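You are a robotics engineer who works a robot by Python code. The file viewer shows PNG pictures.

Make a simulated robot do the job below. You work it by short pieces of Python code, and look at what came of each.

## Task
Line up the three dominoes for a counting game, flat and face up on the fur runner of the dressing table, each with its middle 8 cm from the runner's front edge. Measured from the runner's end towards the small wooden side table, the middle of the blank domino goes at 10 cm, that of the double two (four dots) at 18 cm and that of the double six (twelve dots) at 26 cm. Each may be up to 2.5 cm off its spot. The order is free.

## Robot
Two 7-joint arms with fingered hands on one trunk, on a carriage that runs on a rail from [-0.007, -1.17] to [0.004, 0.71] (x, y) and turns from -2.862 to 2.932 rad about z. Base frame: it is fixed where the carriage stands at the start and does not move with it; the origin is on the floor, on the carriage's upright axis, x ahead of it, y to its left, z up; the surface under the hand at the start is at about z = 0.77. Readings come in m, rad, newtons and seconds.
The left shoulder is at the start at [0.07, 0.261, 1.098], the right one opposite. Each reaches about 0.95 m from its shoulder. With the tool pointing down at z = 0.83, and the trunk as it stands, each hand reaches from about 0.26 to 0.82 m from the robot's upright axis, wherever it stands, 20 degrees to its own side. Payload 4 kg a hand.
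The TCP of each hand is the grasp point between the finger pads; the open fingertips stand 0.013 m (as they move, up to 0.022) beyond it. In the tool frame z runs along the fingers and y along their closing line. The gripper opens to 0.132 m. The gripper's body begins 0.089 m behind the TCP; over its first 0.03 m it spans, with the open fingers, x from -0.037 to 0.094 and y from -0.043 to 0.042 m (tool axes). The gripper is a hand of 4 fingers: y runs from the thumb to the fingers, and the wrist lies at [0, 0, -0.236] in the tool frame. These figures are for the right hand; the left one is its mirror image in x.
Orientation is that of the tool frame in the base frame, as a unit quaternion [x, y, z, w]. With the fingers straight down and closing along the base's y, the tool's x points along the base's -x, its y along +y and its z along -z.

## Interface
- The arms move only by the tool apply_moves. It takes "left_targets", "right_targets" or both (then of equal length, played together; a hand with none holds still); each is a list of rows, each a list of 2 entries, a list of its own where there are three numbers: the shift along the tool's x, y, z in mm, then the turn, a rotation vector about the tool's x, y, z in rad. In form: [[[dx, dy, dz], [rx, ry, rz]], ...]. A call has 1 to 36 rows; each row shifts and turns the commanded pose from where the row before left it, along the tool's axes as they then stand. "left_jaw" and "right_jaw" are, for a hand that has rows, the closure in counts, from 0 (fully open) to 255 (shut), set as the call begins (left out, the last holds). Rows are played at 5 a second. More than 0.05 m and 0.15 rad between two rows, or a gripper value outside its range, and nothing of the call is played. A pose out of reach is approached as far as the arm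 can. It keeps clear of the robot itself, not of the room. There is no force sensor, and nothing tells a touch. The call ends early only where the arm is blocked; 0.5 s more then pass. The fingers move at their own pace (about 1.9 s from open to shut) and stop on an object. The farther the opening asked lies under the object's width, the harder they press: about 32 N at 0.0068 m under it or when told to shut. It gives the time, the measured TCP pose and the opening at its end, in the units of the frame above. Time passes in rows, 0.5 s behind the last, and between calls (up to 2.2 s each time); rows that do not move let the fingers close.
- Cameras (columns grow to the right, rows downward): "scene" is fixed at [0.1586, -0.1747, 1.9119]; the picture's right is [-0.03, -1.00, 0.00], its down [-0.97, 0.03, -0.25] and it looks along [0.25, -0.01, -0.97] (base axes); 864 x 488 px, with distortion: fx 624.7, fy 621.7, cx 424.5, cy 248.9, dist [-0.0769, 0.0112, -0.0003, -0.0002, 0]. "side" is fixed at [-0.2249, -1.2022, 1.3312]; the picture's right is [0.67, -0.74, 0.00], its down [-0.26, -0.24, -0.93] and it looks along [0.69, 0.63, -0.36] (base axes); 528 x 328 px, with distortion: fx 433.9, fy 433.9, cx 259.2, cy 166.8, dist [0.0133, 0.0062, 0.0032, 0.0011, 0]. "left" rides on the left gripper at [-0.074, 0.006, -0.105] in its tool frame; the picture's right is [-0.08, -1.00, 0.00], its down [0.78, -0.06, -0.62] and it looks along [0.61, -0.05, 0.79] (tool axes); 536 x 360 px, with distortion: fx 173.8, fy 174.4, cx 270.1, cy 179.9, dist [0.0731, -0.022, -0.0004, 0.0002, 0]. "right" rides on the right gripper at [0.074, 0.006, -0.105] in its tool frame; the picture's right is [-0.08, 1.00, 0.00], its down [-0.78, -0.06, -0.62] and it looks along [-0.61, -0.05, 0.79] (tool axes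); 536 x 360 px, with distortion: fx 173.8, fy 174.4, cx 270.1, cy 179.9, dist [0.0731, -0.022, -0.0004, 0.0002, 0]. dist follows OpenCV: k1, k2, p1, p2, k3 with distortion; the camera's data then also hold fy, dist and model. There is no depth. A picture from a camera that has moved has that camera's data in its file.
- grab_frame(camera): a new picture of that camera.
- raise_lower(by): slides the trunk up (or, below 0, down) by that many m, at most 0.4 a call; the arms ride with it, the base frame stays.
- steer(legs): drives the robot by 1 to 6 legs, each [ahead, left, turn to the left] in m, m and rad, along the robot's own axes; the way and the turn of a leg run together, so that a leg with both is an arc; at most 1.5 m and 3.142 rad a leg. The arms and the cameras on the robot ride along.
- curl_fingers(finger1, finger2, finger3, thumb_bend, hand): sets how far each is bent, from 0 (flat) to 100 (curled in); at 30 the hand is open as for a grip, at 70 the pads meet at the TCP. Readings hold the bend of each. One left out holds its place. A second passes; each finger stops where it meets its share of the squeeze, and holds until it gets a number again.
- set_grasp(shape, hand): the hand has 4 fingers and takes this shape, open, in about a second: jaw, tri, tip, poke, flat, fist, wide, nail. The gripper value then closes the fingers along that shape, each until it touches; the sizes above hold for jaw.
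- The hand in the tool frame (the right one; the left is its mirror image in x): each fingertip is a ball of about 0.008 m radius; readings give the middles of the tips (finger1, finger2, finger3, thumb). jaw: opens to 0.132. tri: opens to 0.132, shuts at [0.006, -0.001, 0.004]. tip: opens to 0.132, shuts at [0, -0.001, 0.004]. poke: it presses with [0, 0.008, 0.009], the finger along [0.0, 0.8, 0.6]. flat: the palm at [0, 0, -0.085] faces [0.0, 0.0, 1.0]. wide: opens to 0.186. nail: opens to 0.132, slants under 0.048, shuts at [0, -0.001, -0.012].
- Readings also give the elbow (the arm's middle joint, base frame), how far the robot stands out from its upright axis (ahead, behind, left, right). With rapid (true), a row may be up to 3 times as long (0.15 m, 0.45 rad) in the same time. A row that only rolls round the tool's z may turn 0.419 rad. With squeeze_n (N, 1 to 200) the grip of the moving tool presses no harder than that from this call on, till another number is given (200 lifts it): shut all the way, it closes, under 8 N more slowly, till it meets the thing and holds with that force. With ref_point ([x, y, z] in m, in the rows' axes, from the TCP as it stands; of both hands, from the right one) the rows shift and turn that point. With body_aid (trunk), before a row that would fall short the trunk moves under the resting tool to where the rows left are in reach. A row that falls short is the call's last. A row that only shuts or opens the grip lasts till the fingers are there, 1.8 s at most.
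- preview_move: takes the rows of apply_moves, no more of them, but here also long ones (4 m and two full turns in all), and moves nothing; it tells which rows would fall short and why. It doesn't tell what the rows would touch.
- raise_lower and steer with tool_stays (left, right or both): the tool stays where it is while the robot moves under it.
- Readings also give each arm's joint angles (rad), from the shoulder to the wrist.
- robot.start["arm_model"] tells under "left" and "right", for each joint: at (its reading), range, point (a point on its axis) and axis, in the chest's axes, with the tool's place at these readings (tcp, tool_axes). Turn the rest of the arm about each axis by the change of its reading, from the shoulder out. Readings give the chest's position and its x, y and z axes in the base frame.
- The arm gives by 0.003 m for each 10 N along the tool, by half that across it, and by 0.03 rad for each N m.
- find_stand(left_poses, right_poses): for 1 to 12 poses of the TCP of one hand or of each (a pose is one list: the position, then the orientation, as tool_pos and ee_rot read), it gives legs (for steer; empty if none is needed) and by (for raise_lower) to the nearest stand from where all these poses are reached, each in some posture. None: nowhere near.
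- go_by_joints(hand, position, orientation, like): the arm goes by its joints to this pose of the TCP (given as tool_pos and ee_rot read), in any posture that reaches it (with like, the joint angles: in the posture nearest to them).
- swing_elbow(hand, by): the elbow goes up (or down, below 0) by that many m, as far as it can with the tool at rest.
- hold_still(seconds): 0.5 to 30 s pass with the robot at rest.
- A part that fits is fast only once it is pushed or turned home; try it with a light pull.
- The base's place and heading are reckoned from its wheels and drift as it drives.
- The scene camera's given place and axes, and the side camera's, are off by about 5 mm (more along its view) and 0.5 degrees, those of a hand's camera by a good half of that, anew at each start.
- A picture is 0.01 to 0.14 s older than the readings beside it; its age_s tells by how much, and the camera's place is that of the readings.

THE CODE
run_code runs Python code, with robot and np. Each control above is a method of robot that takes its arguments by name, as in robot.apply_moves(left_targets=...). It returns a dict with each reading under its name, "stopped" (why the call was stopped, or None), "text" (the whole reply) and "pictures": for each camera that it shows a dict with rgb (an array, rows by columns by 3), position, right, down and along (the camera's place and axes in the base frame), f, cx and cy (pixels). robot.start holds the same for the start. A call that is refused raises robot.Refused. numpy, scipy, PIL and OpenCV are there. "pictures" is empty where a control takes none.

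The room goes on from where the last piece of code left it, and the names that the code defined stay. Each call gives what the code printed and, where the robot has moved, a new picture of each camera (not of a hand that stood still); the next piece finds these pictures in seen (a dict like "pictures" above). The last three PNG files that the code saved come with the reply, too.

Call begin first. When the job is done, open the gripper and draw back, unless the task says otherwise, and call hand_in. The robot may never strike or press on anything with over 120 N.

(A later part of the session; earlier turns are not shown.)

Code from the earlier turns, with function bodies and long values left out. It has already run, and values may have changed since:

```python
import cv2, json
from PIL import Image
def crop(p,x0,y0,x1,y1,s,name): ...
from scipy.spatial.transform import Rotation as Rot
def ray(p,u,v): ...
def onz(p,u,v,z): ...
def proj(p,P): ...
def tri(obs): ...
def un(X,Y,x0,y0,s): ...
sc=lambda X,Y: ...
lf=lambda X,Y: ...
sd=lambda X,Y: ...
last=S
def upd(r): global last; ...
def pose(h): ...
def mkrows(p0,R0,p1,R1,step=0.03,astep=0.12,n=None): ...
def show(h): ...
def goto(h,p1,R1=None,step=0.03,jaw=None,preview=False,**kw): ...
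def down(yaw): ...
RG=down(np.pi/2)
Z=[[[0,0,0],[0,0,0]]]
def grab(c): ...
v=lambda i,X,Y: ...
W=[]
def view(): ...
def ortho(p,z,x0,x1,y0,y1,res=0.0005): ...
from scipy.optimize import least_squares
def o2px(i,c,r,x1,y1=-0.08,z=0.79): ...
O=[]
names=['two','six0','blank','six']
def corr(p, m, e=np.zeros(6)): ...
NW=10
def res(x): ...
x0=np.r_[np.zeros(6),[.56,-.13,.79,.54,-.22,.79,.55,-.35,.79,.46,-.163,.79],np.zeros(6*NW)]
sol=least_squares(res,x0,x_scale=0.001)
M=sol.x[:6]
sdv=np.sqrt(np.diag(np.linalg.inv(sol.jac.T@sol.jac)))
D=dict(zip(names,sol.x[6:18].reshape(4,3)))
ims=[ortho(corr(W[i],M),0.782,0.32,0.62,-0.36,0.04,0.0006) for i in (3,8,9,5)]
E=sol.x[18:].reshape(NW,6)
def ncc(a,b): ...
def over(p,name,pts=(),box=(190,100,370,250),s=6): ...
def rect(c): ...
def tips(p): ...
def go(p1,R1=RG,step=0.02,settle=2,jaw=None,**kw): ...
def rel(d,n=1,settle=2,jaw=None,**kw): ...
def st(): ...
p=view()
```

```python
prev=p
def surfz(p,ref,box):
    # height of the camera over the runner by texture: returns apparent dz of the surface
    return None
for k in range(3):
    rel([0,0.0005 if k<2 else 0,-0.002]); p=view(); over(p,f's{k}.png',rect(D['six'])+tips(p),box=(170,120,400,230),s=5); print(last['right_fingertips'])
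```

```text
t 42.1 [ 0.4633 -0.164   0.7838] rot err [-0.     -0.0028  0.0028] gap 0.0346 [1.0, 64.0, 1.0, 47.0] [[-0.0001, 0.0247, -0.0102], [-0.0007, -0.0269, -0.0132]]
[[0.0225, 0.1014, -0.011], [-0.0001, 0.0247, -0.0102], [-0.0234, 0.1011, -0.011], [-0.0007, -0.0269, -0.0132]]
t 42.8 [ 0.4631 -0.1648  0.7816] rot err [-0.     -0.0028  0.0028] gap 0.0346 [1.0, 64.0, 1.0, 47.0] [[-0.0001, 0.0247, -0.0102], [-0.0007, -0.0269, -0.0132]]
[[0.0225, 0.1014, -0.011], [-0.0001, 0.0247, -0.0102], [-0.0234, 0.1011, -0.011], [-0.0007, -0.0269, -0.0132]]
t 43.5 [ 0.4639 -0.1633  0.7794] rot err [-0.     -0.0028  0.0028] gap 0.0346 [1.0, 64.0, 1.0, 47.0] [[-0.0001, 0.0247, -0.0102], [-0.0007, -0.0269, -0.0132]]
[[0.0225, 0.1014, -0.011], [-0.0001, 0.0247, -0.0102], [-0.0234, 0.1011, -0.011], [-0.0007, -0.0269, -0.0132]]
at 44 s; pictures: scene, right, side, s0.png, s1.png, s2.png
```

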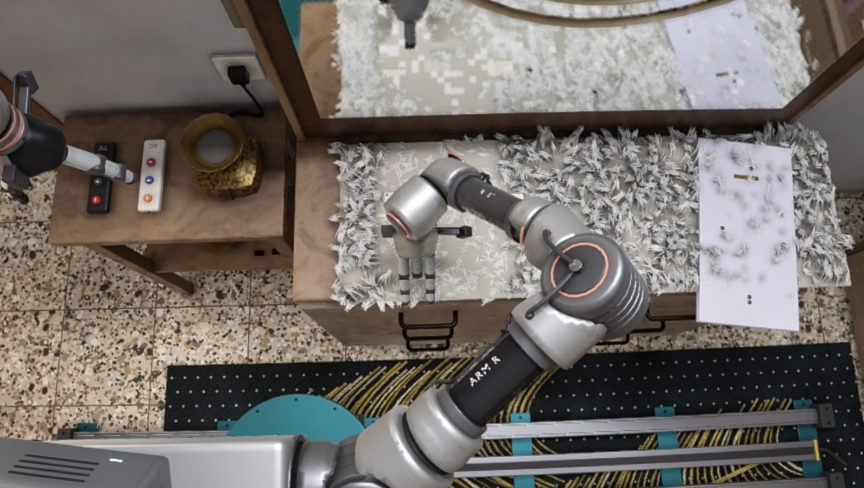

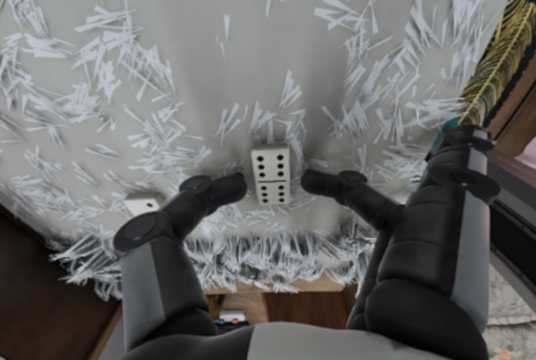

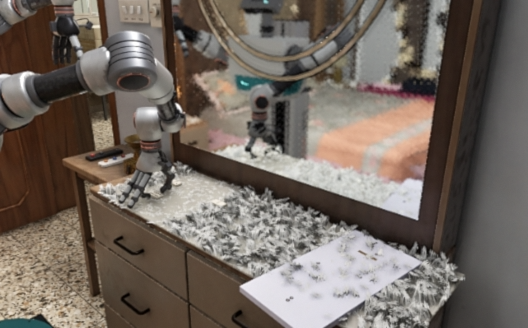

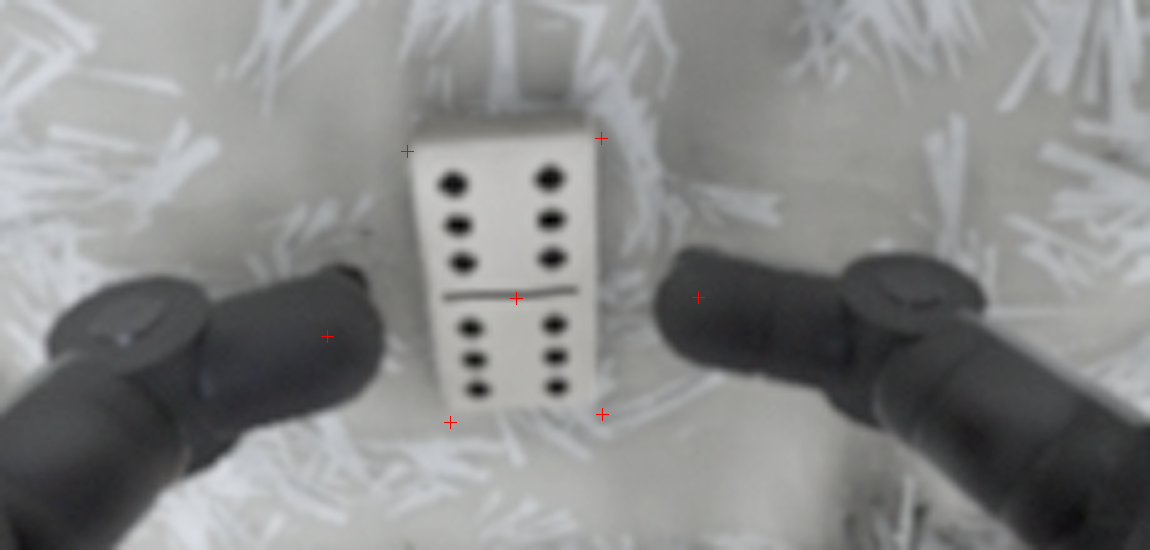

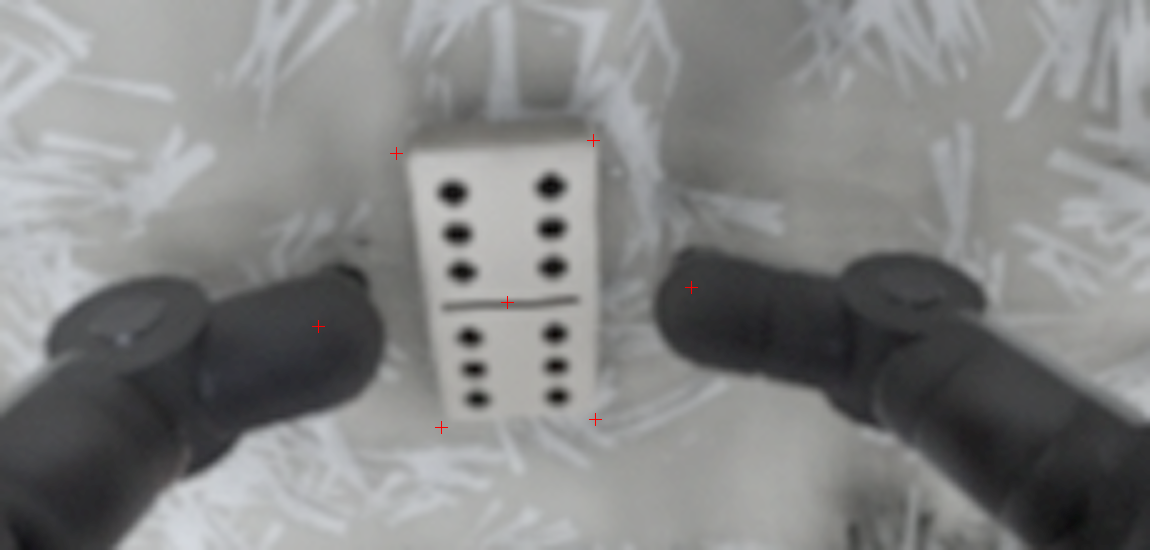

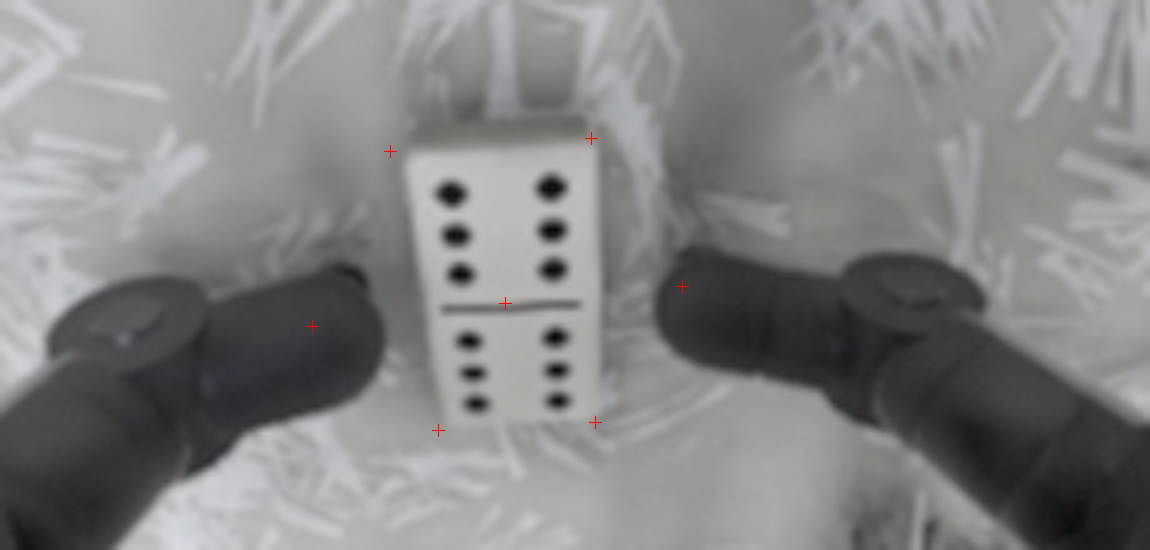

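```python
for k in range(2):
    rel([0,0,-0.0013]); p=view(); over(p,f's{k}.png',rect(D['six'])+tips(p),box=(170,120,400,230),s=5); print(last['right_fingertips'])
```

```text
t 44.2 [ 0.4627 -0.1628  0.7789] rot err [-0.     -0.0028  0.0028] gap 0.0346 [1.0, 64.0, 1.0, 47.0] [[-0.0001, 0.0247, -0.0102], [-0.0007, -0.0269, -0.0132]]
[[0.0225, 0.1014, -0.011], [-0.0001, 0.0247, -0.0102], [-0.0234, 0.1011, -0.011], [-0.0007, -0.0269, -0.0132]]
t 44.9 [ 0.4635 -0.1637  0.7766] rot err [-0.     -0.0028  0.0028] gap 0.0346 [1.0, 64.0, 1.0, 47.0] [[-0.0001, 0.0247, -0.0102], [-0.0007, -0.0269, -0.0132]]
[[0.0225, 0.1014, -0.011], [-0.0001, 0.0247, -0.0102], [-0.0234, 0.1011, -0.011], [-0.0007, -0.0269, -0.0132]]
at 45 s; pictures: scene, side, s0.png, s1.png
```

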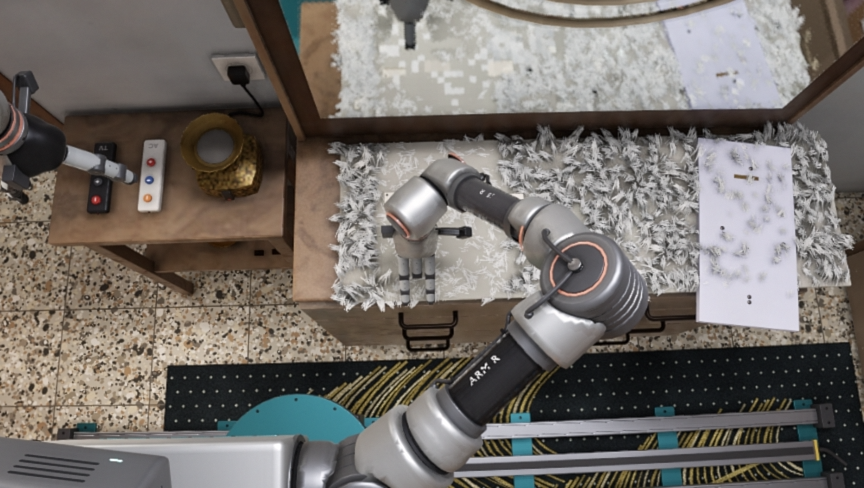

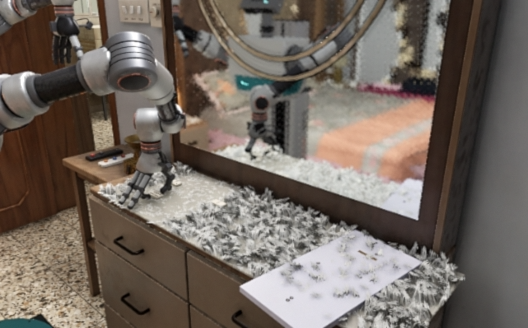

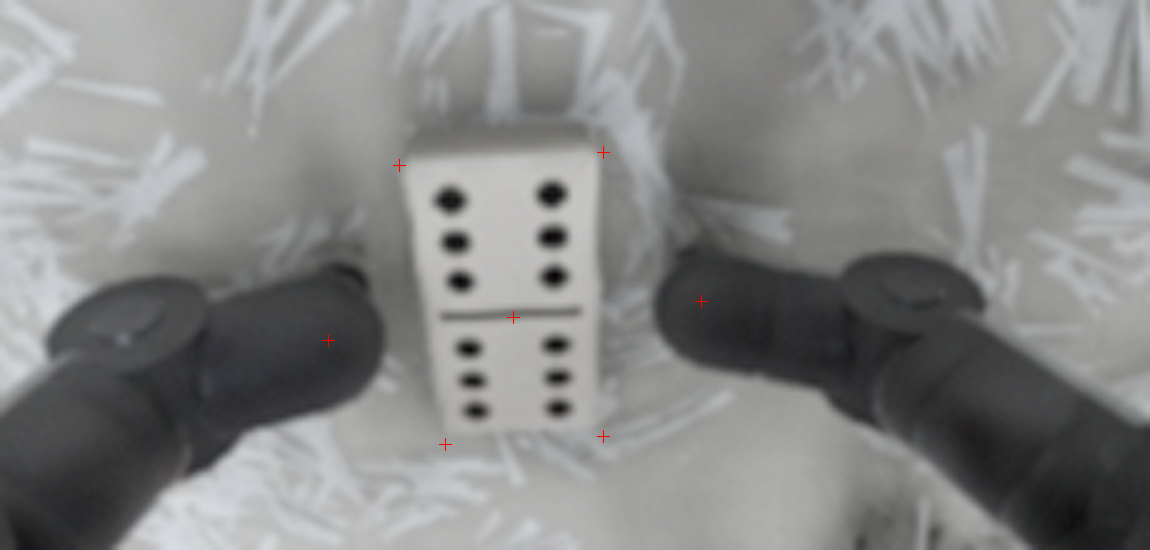

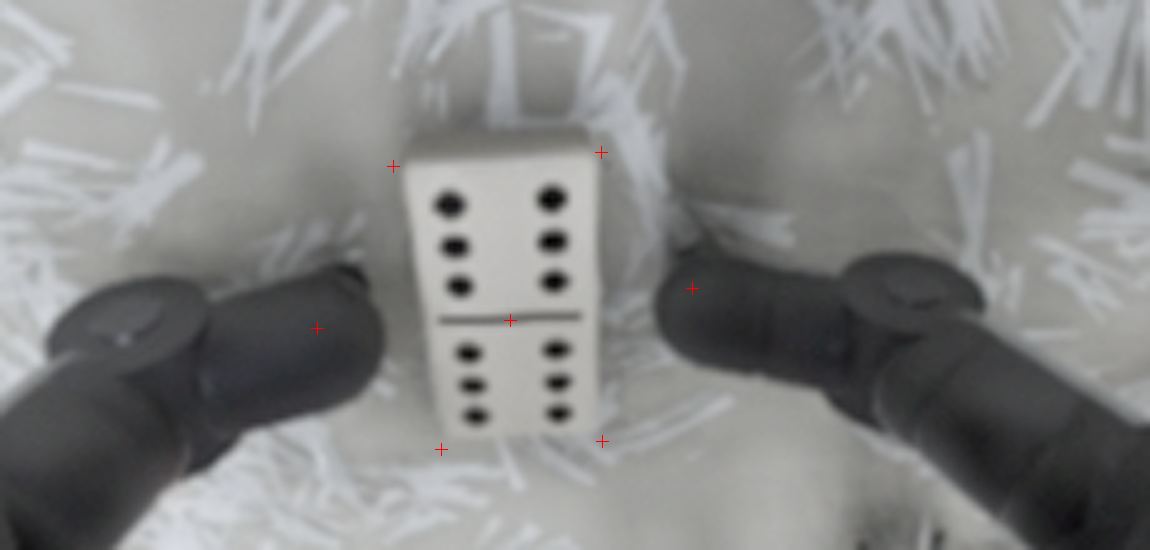

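```python
rel([0,0,-0.0013]); p=view(); over(p,'s0.png',box=(170,120,400,230),s=5); print(last['right_fingertips'])
upd(robot.apply_moves(right_targets=Z*8,right_jaw=255,squeeze_n=5)); st()
p=view(); over(p,'s1.png',box=(170,120,400,230),s=5)
```

```text
t 45.6 [ 0.4645 -0.1652  0.7755] rot err [-0.     -0.0028  0.0028] gap 0.0346 [1.0, 64.0, 1.0, 47.0] [[-0.0001, 0.0247, -0.0102], [-0.0007, -0.0269, -0.0132]]
[[0.0225, 0.1014, -0.011], [-0.0001, 0.0247, -0.0102], [-0.0234, 0.1011, -0.011], [-0.0007, -0.0269, -0.0132]]
t 48.2 [ 0.4621 -0.1632  0.7778] rot err [0.0014 0.0099 0.    ] gap 0.0183 [9.0, 71.0, 9.0, 52.0] [[-0.0004, 0.016, -0.0107], [-0.0003, -0.0224, -0.0121]]
at 48 s; pictures: scene, right, side, s0.png, s1.png
```

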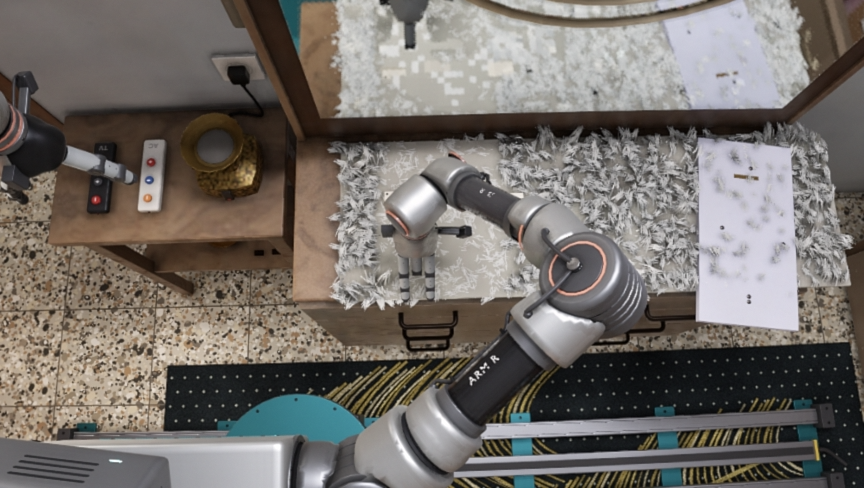

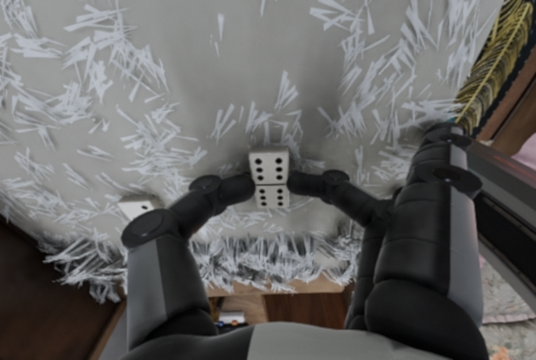

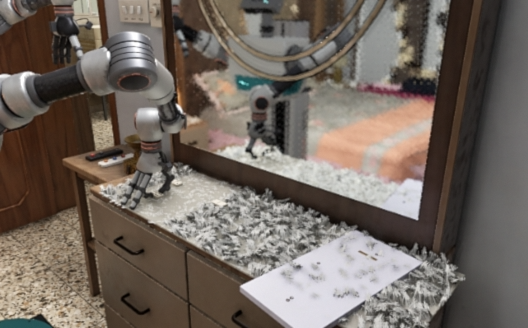

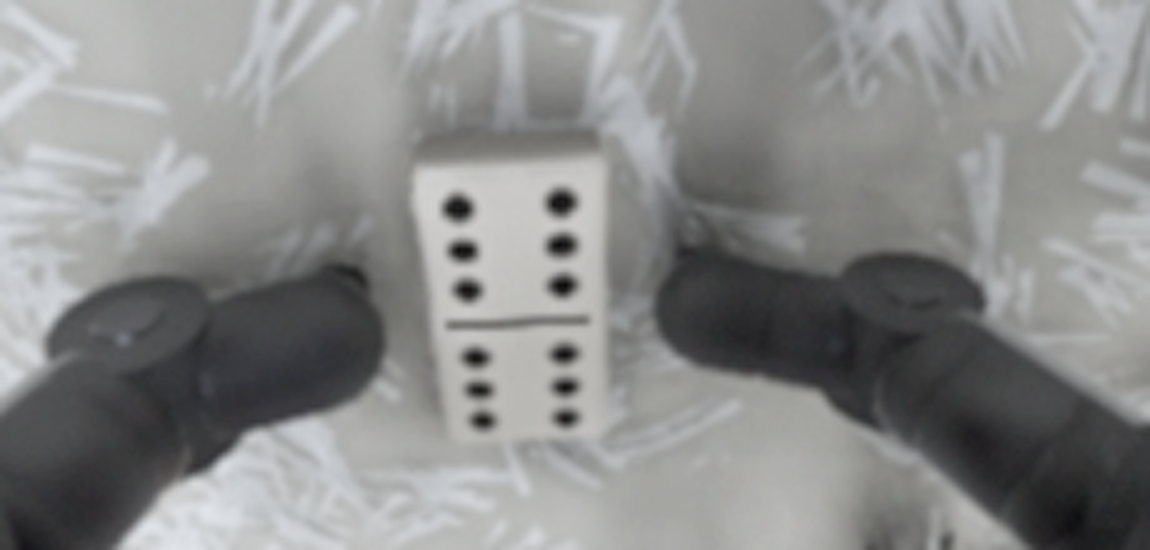

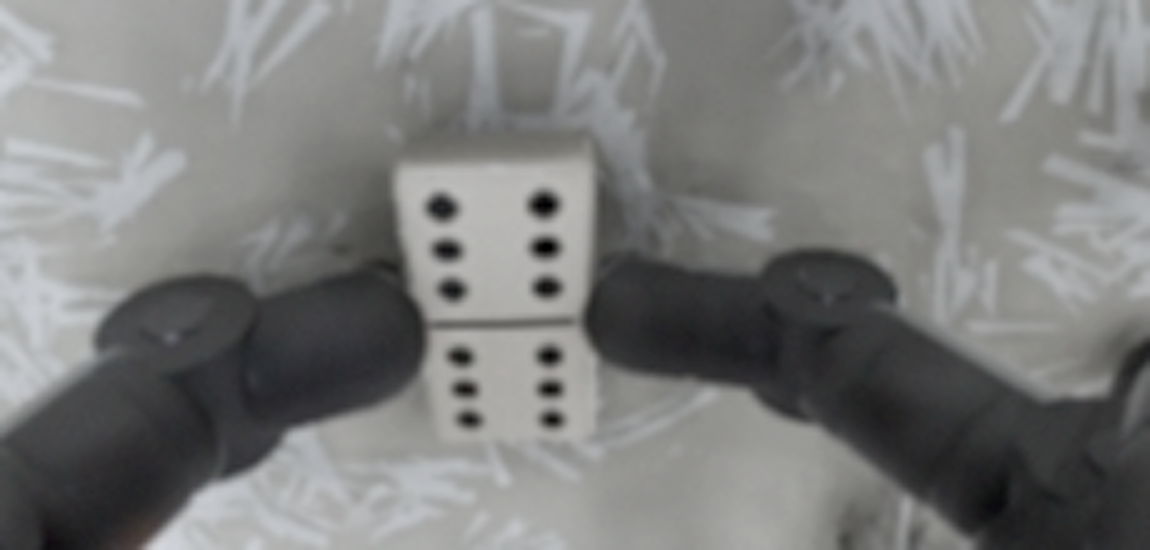

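```python
print(last['right_fingertips'])
rel([0,0,0.032],n=4); print(last['right_fingertips'])
p=view(); over(p,'s1.png',box=(170,120,400,230),s=5)
crop(grab('side'),90,130,250,240,6,'s2.png')
```

```text
[[0.0228, 0.0947, -0.0052], [-0.0004, 0.016, -0.0107], [-0.0228, 0.0941, -0.0054], [-0.0003, -0.0224, -0.0121]]
t 49.5 [ 0.4618 -0.1646  0.8066] rot err [ 0.0028 -0.      0.    ] gap 0.0183 [12.0, 71.0, 12.0, 52.0] [[-0.0004, 0.016, -0.0107], [-0.0003, -0.0224, -0.0121]]
[[0.023, 0.0919, -0.0031], [-0.0004, 0.016, -0.0107], [-0.0226, 0.0909, -0.003], [-0.0003, -0.0224, -0.0121]]
at 50 s; pictures: scene, right, side, s1.png, s2.png
```

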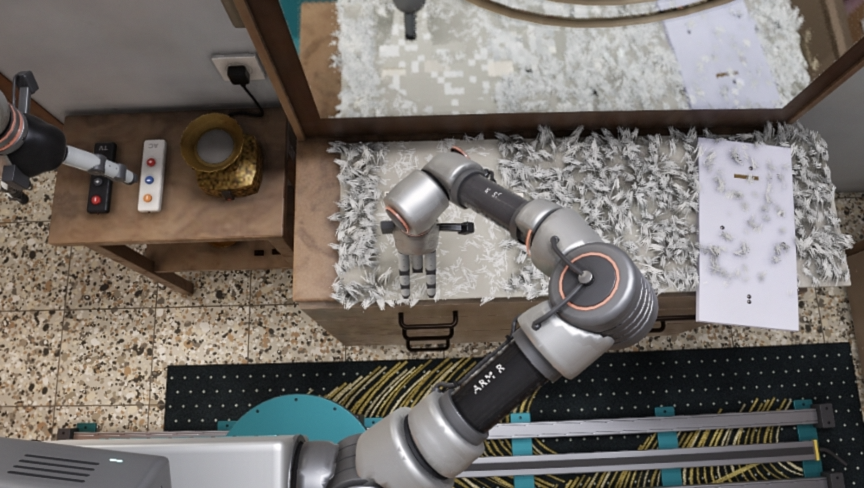

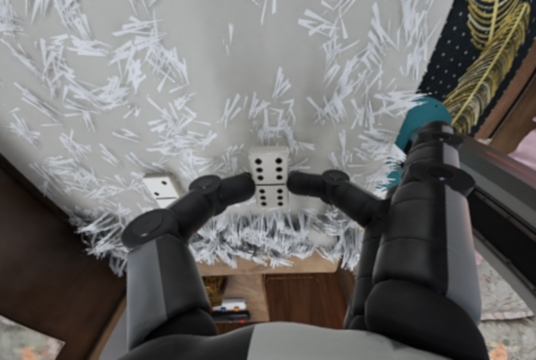

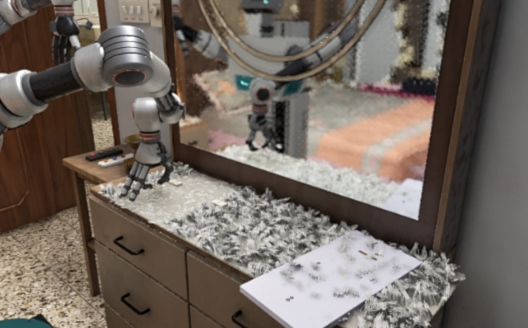

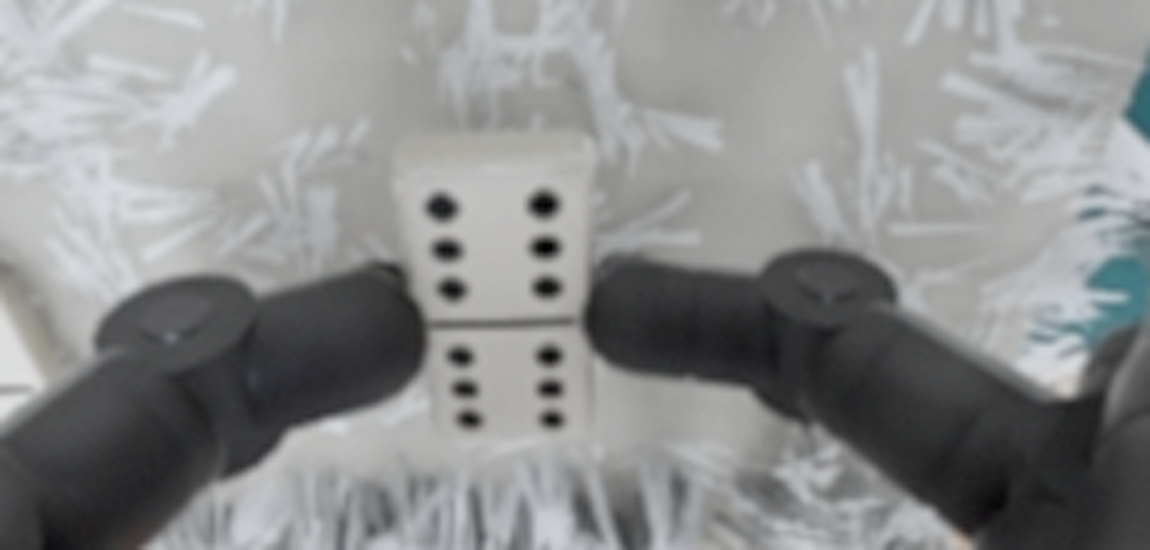

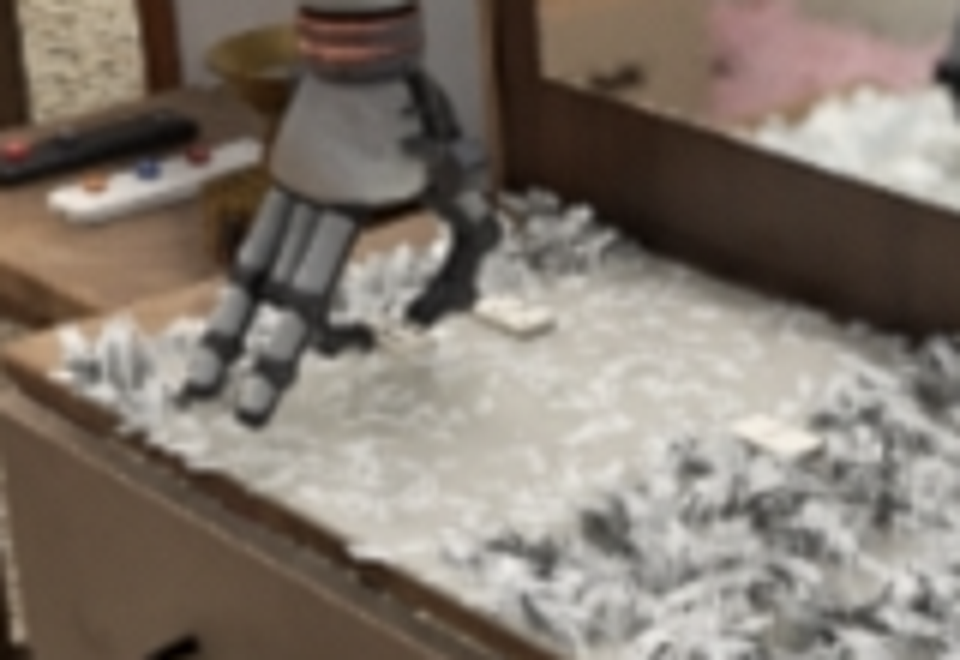

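```python
go([0.4392,-0.278,0.808],step=0.015)
go([0.4392,-0.278,0.785],step=0.006)
p=view(); over(p,'s0.png',box=(170,120,400,230),s=5)
go([0.4392,-0.278,0.7768],step=0.003)
p=view(); over(p,'s1.png',rect([0.441,-0.278,0.792]),box=(170,120,400,230),s=5); print(last['right_fingertips'])
```

```text
t 51.7 [ 0.4411 -0.278   0.8114] rot err [-0.0042 -0.0014  0.0028] gap 0.0183 [12.0, 71.0, 12.0, 52.0] [[-0.0004, 0.016, -0.0107], [-0.0003, -0.0224, -0.0121]]
t 53.2 [ 0.4381 -0.2783  0.783 ] rot err [ 0.0057 -0.0028  0.0028] gap 0.0183 [12.0, 71.0, 12.0, 52.0] [[-0.0004, 0.016, -0.0107], [-0.0003, -0.0224, -0.0121]]
t 54.3 [ 0.4403 -0.2781  0.7774] rot err [-0.0042 -0.0014 -0.0057] gap 0.0178 [12.0, 71.0, 12.0, 52.0] [[0.0004, 0.0151, -0.0101], [-0.0005, -0.0216, -0.0129]]
[[0.023, 0.0919, -0.0031], [0.0004, 0.0151, -0.0101], [-0.0226, 0.0909, -0.003], [-0.0005, -0.0216, -0.0129]]
at 54 s; pictures: scene, right, side, s0.png, s1.png
```

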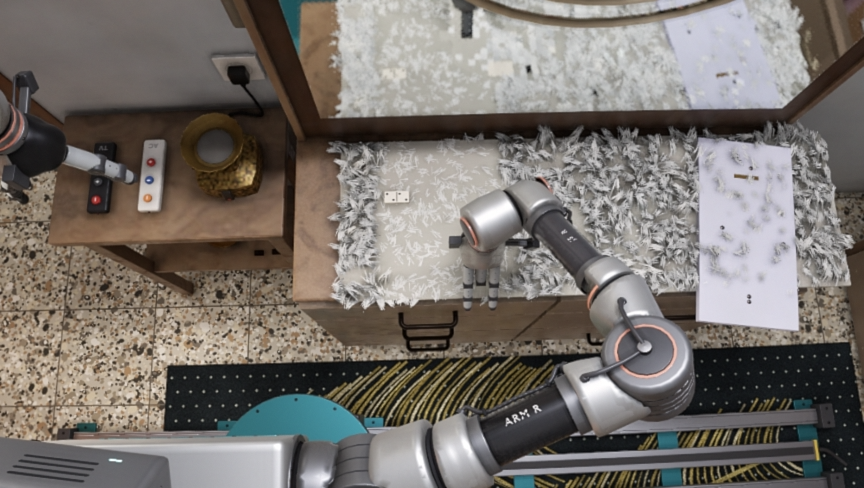

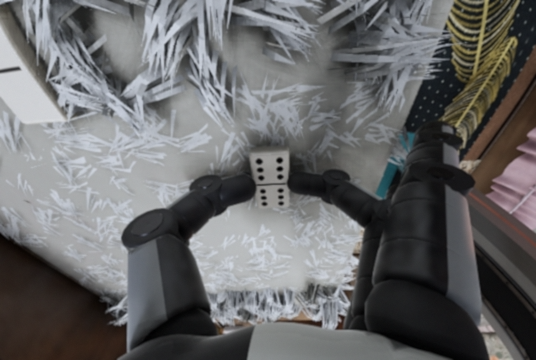

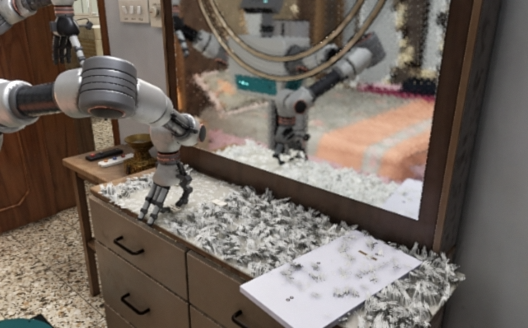

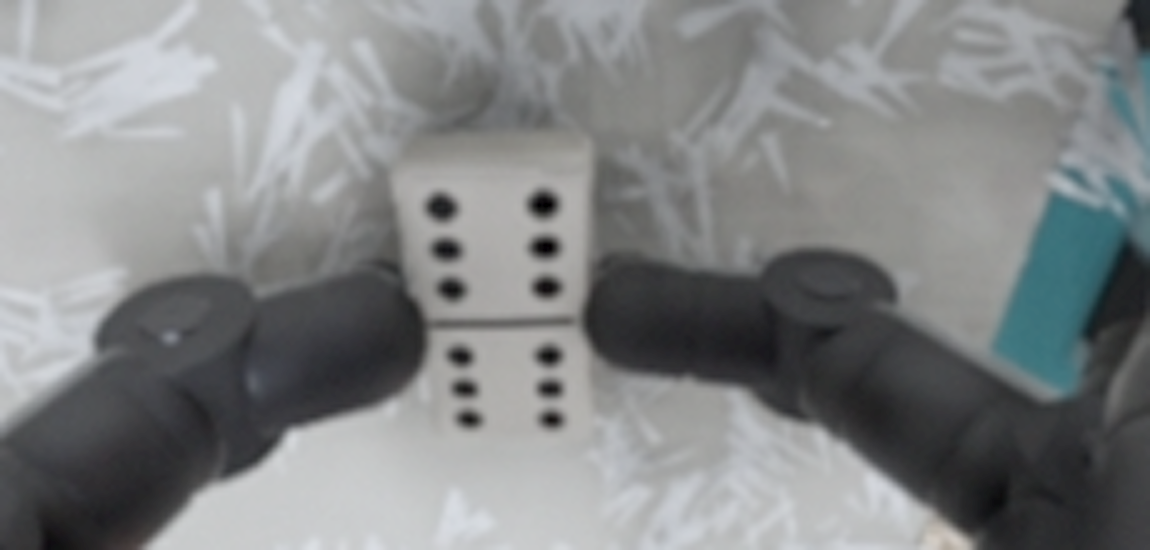

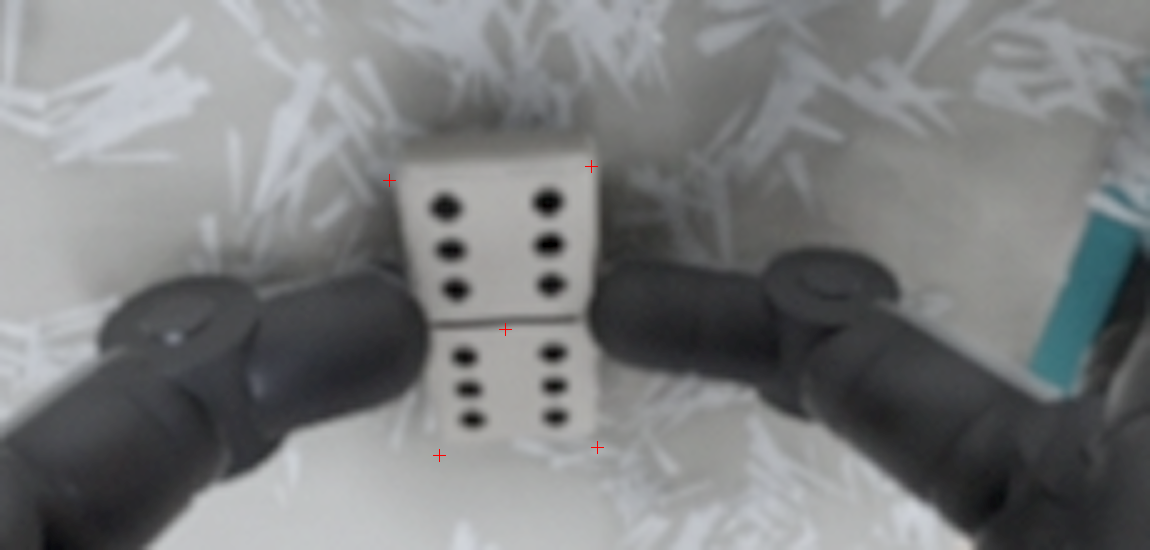

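```python
upd(robot.apply_moves(right_targets=Z*5,right_jaw=186)); st()
p=view(); over(p,'s0.png',box=(170,120,400,230),s=5)
rel([0,0,0.05],n=6)
p=view(); over(p,'s1.png',rect([0.441,-0.278,0.792]),box=(170,80,400,230),s=5)
go([0.5617,-0.1296,0.83],step=0.025)
go([0.5617,-0.1296,0.81],step=0.01)
p=view(); over(p,'s2.png',rect(D['two'])+tips(p),box=(170,80,400,230),s=5); print(tips(p),last['right_fingertips'])
```

```text
t 56.6 [ 0.4403 -0.278   0.7775] rot err [-0.0042 -0.0014 -0.0057] gap 0.0361 [2.0, 63.0, 1.0, 45.0] [[-0.0005, 0.0263, -0.0112], [0.0002, -0.0279, -0.0129]]
t 58.3 [ 0.4407 -0.2787  0.825 ] rot err [-0.0028  0.0085 -0.0057] gap 0.0361 [2.0, 63.0, 1.0, 45.0] [[-0.0005, 0.0263, -0.0112], [0.0002, -0.0279, -0.0129]]
t 60.5 [ 0.561  -0.1284  0.8328] rot err [-0.     -0.0057  0.    ] gap 0.0361 [2.0, 63.0, 1.0, 45.0] [[-0.0005, 0.0263, -0.0112], [0.0002, -0.0279, -0.0129]]
t 61.6 [ 0.5604 -0.1292  0.8094] rot err [-0.     -0.0028  0.    ] gap 0.0361 [2.0, 63.0, 1.0, 45.0] [[-0.0005, 0.0263, -0.0112], [0.0002, -0.0279, -0.0129]]
[array([ 0.5341, -0.1287,  0.8205]), array([ 0.5883, -0.1294,  0.8224])] [[0.0226, 0.1013, -0.0093], [-0.0005, 0.0263, -0.0112], [-0.0231, 0.103, -0.0117], [0.0002, -0.0279, -0.0129]]
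at 62 s; pictures: scene, right, side, s0.png, s1.png, s2.png
```

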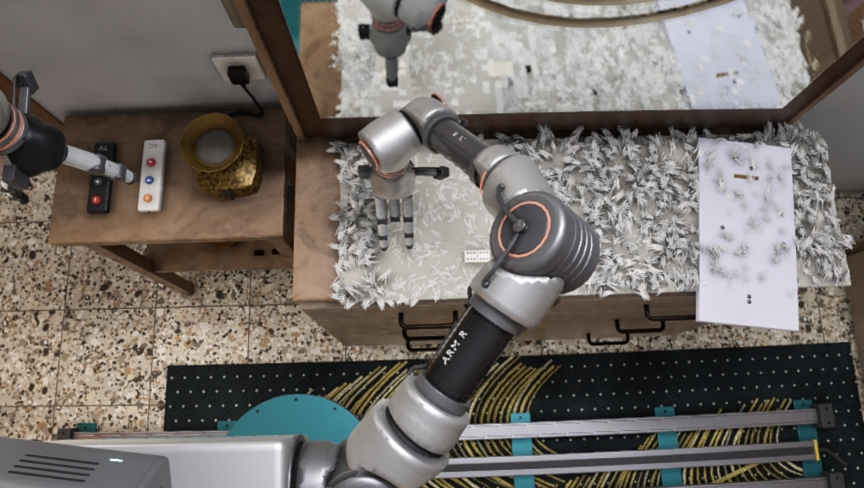

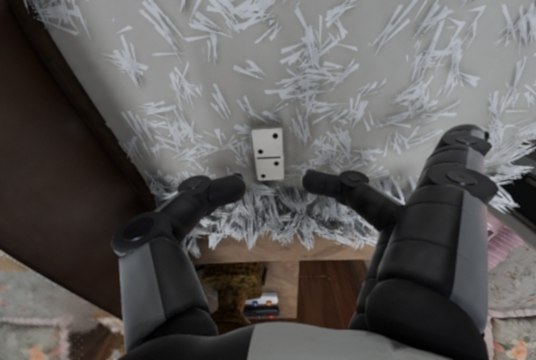

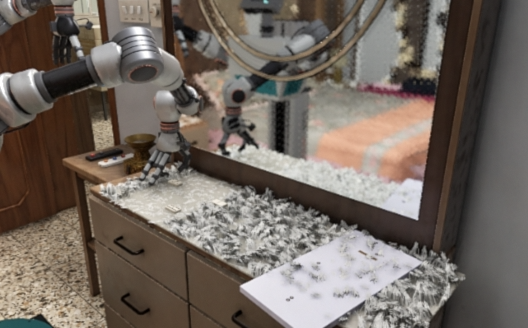

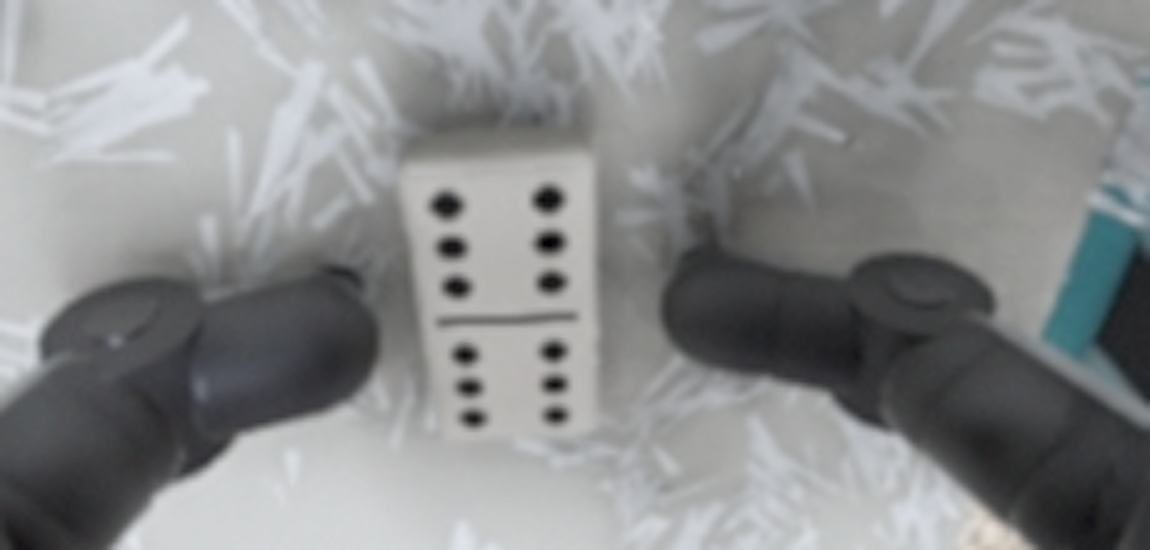

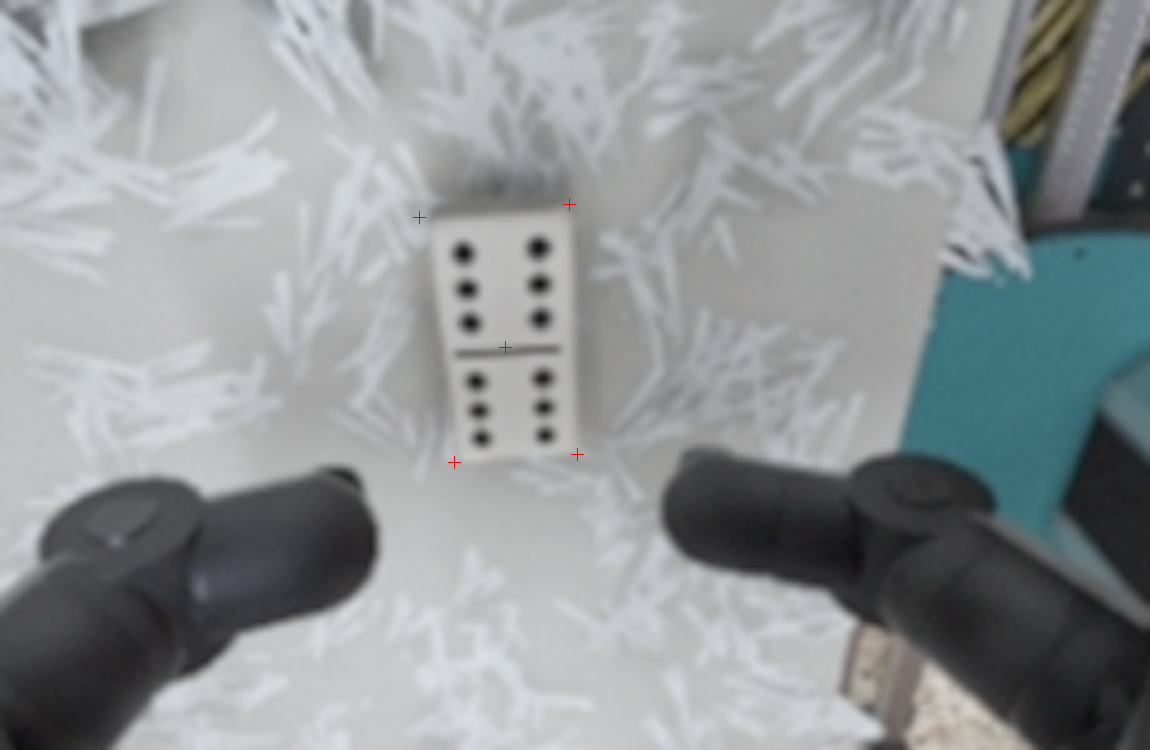

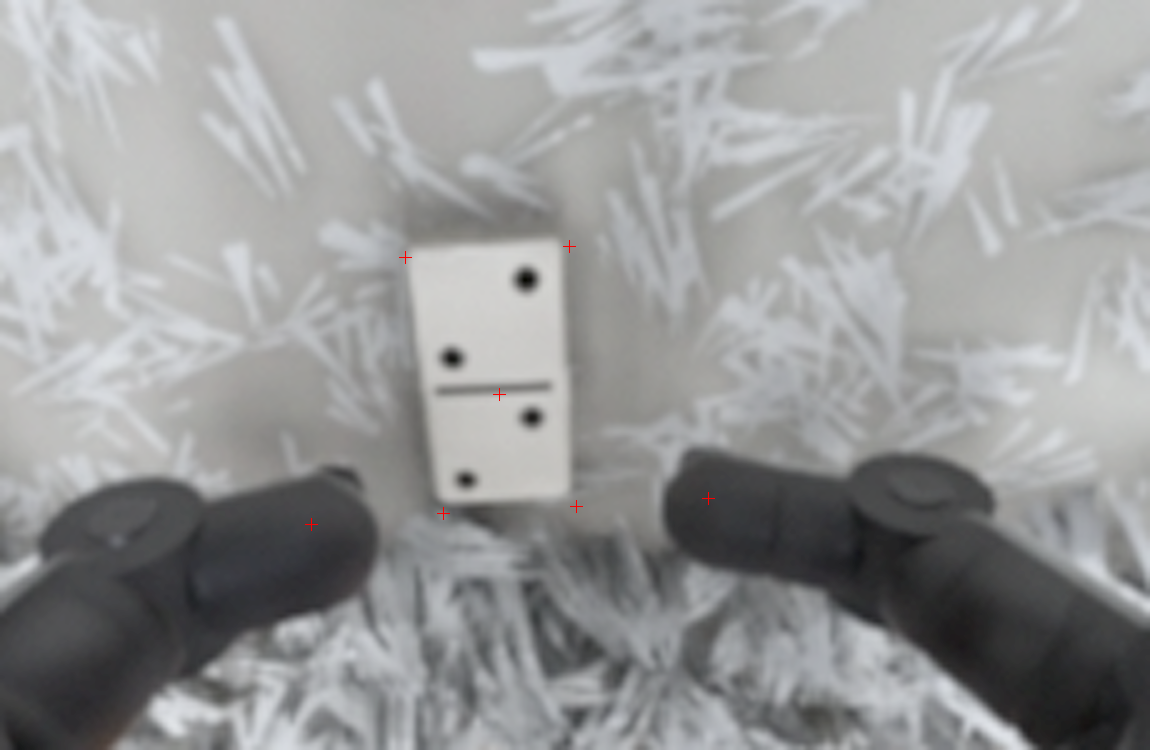

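```python
RT=Rot.from_rotvec([0,0.045,0])*RG
go([0.5618,-0.1305,0.79],RT,step=0.007)
go([0.5618,-0.1305,0.7765],RT,step=0.004)
p=view(); over(p,'s0.png',rect(D['two'])+tips(p),box=(170,120,400,230),s=5); print(tips(p),last['right_fingertips'])
```

```text
t 62.7 [ 0.5626 -0.1306  0.7896] rot err [0.0014 0.0495 0.    ] gap 0.0361 [2.0, 63.0, 1.0, 45.0] [[-0.0005, 0.0263, -0.0112], [0.0002, -0.0279, -0.0129]]
t 64.0 [ 0.5627 -0.1305  0.7778] rot err [0.0014 0.0467 0.    ] gap 0.0361 [2.0, 63.0, 1.0, 45.0] [[-0.0005, 0.0263, -0.0112], [0.0002, -0.0279, -0.0129]]
[array([ 0.537 , -0.13  ,  0.7902]), array([ 0.5912, -0.1307,  0.7894])] [[0.0226, 0.1013, -0.0093], [-0.0005, 0.0263, -0.0112], [-0.0231, 0.103, -0.0117], [0.0002, -0.0279, -0.0129]]
at 64 s; pictures: scene, right, side, s0.png
```

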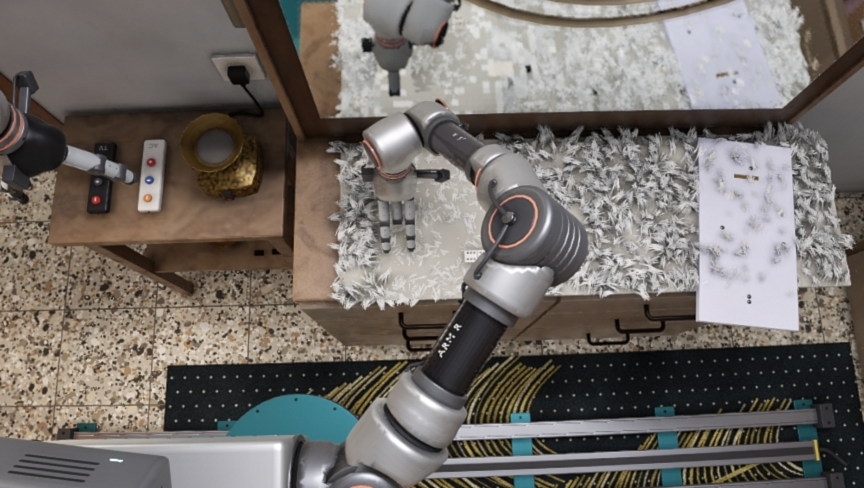

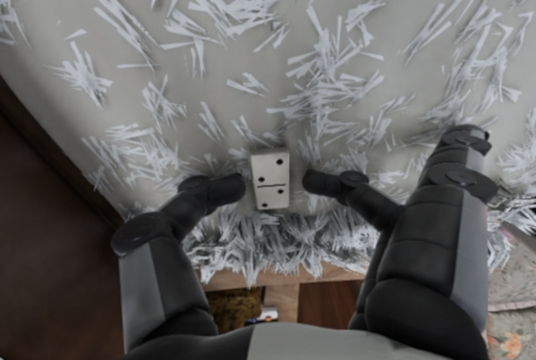

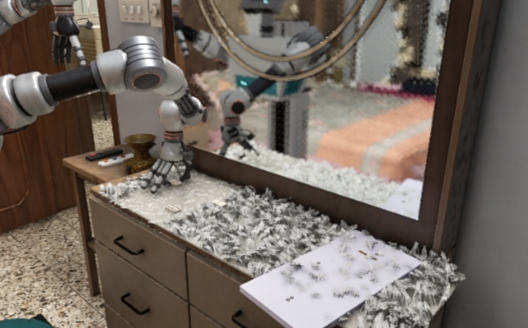

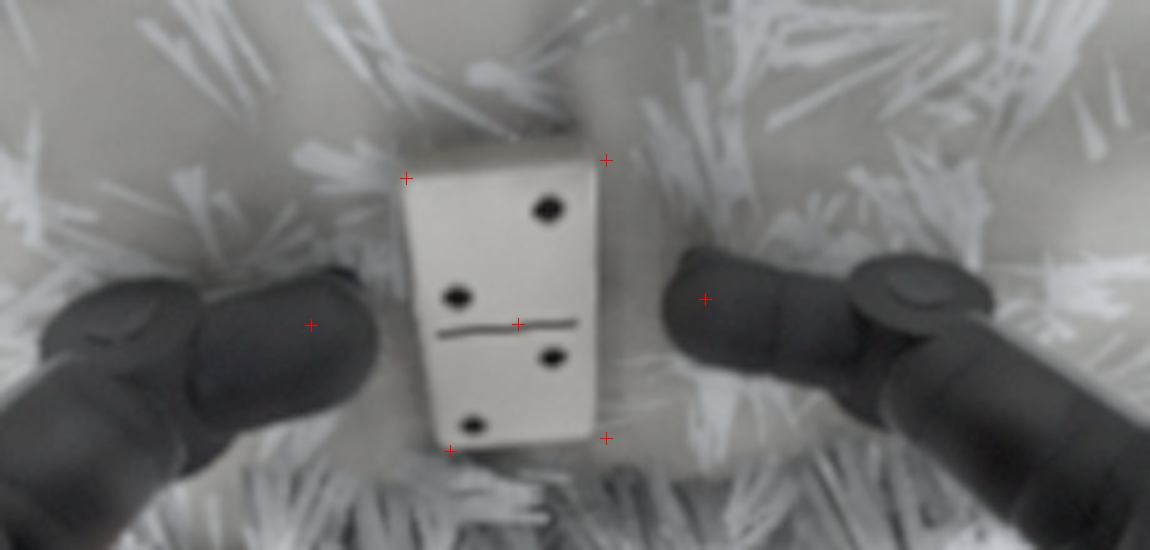

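```python
rel([0.0003,-0.0005,-0.0015])
upd(robot.apply_moves(right_targets=Z*8,right_jaw=255,squeeze_n=5)); st(); zg=pose('right')[0][2]
p=view(); over(p,'s0.png',box=(170,120,400,230),s=5)
rel([0,0,0.032],n=4)
p=view(); over(p,'s1.png',box=(170,120,400,230),s=5)
```

```text
t 64.9 [ 0.5623 -0.1317  0.7751] rot err [0.0028 0.0453 0.    ] gap 0.0362 [2.0, 63.0, 1.0, 46.0] [[-0.0005, 0.0263, -0.0112], [0.0002, -0.0279, -0.0129]]
t 67.4 [ 0.5616 -0.1324  0.776 ] rot err [0.     0.0509 0.    ] gap 0.0191 [11.0, 71.0, 11.0, 51.0] [[0.0, 0.0163, -0.0111], [0.0001, -0.0212, -0.0114]]
t 68.7 [ 0.5628 -0.1314  0.8081] rot err [0.     0.0453 0.    ] gap 0.0191 [13.0, 71.0, 13.0, 51.0] [[0.0, 0.0163, -0.0111], [0.0001, -0.0212, -0.0114]]
at 69 s; pictures: scene, right, side, s0.png, s1.png
```

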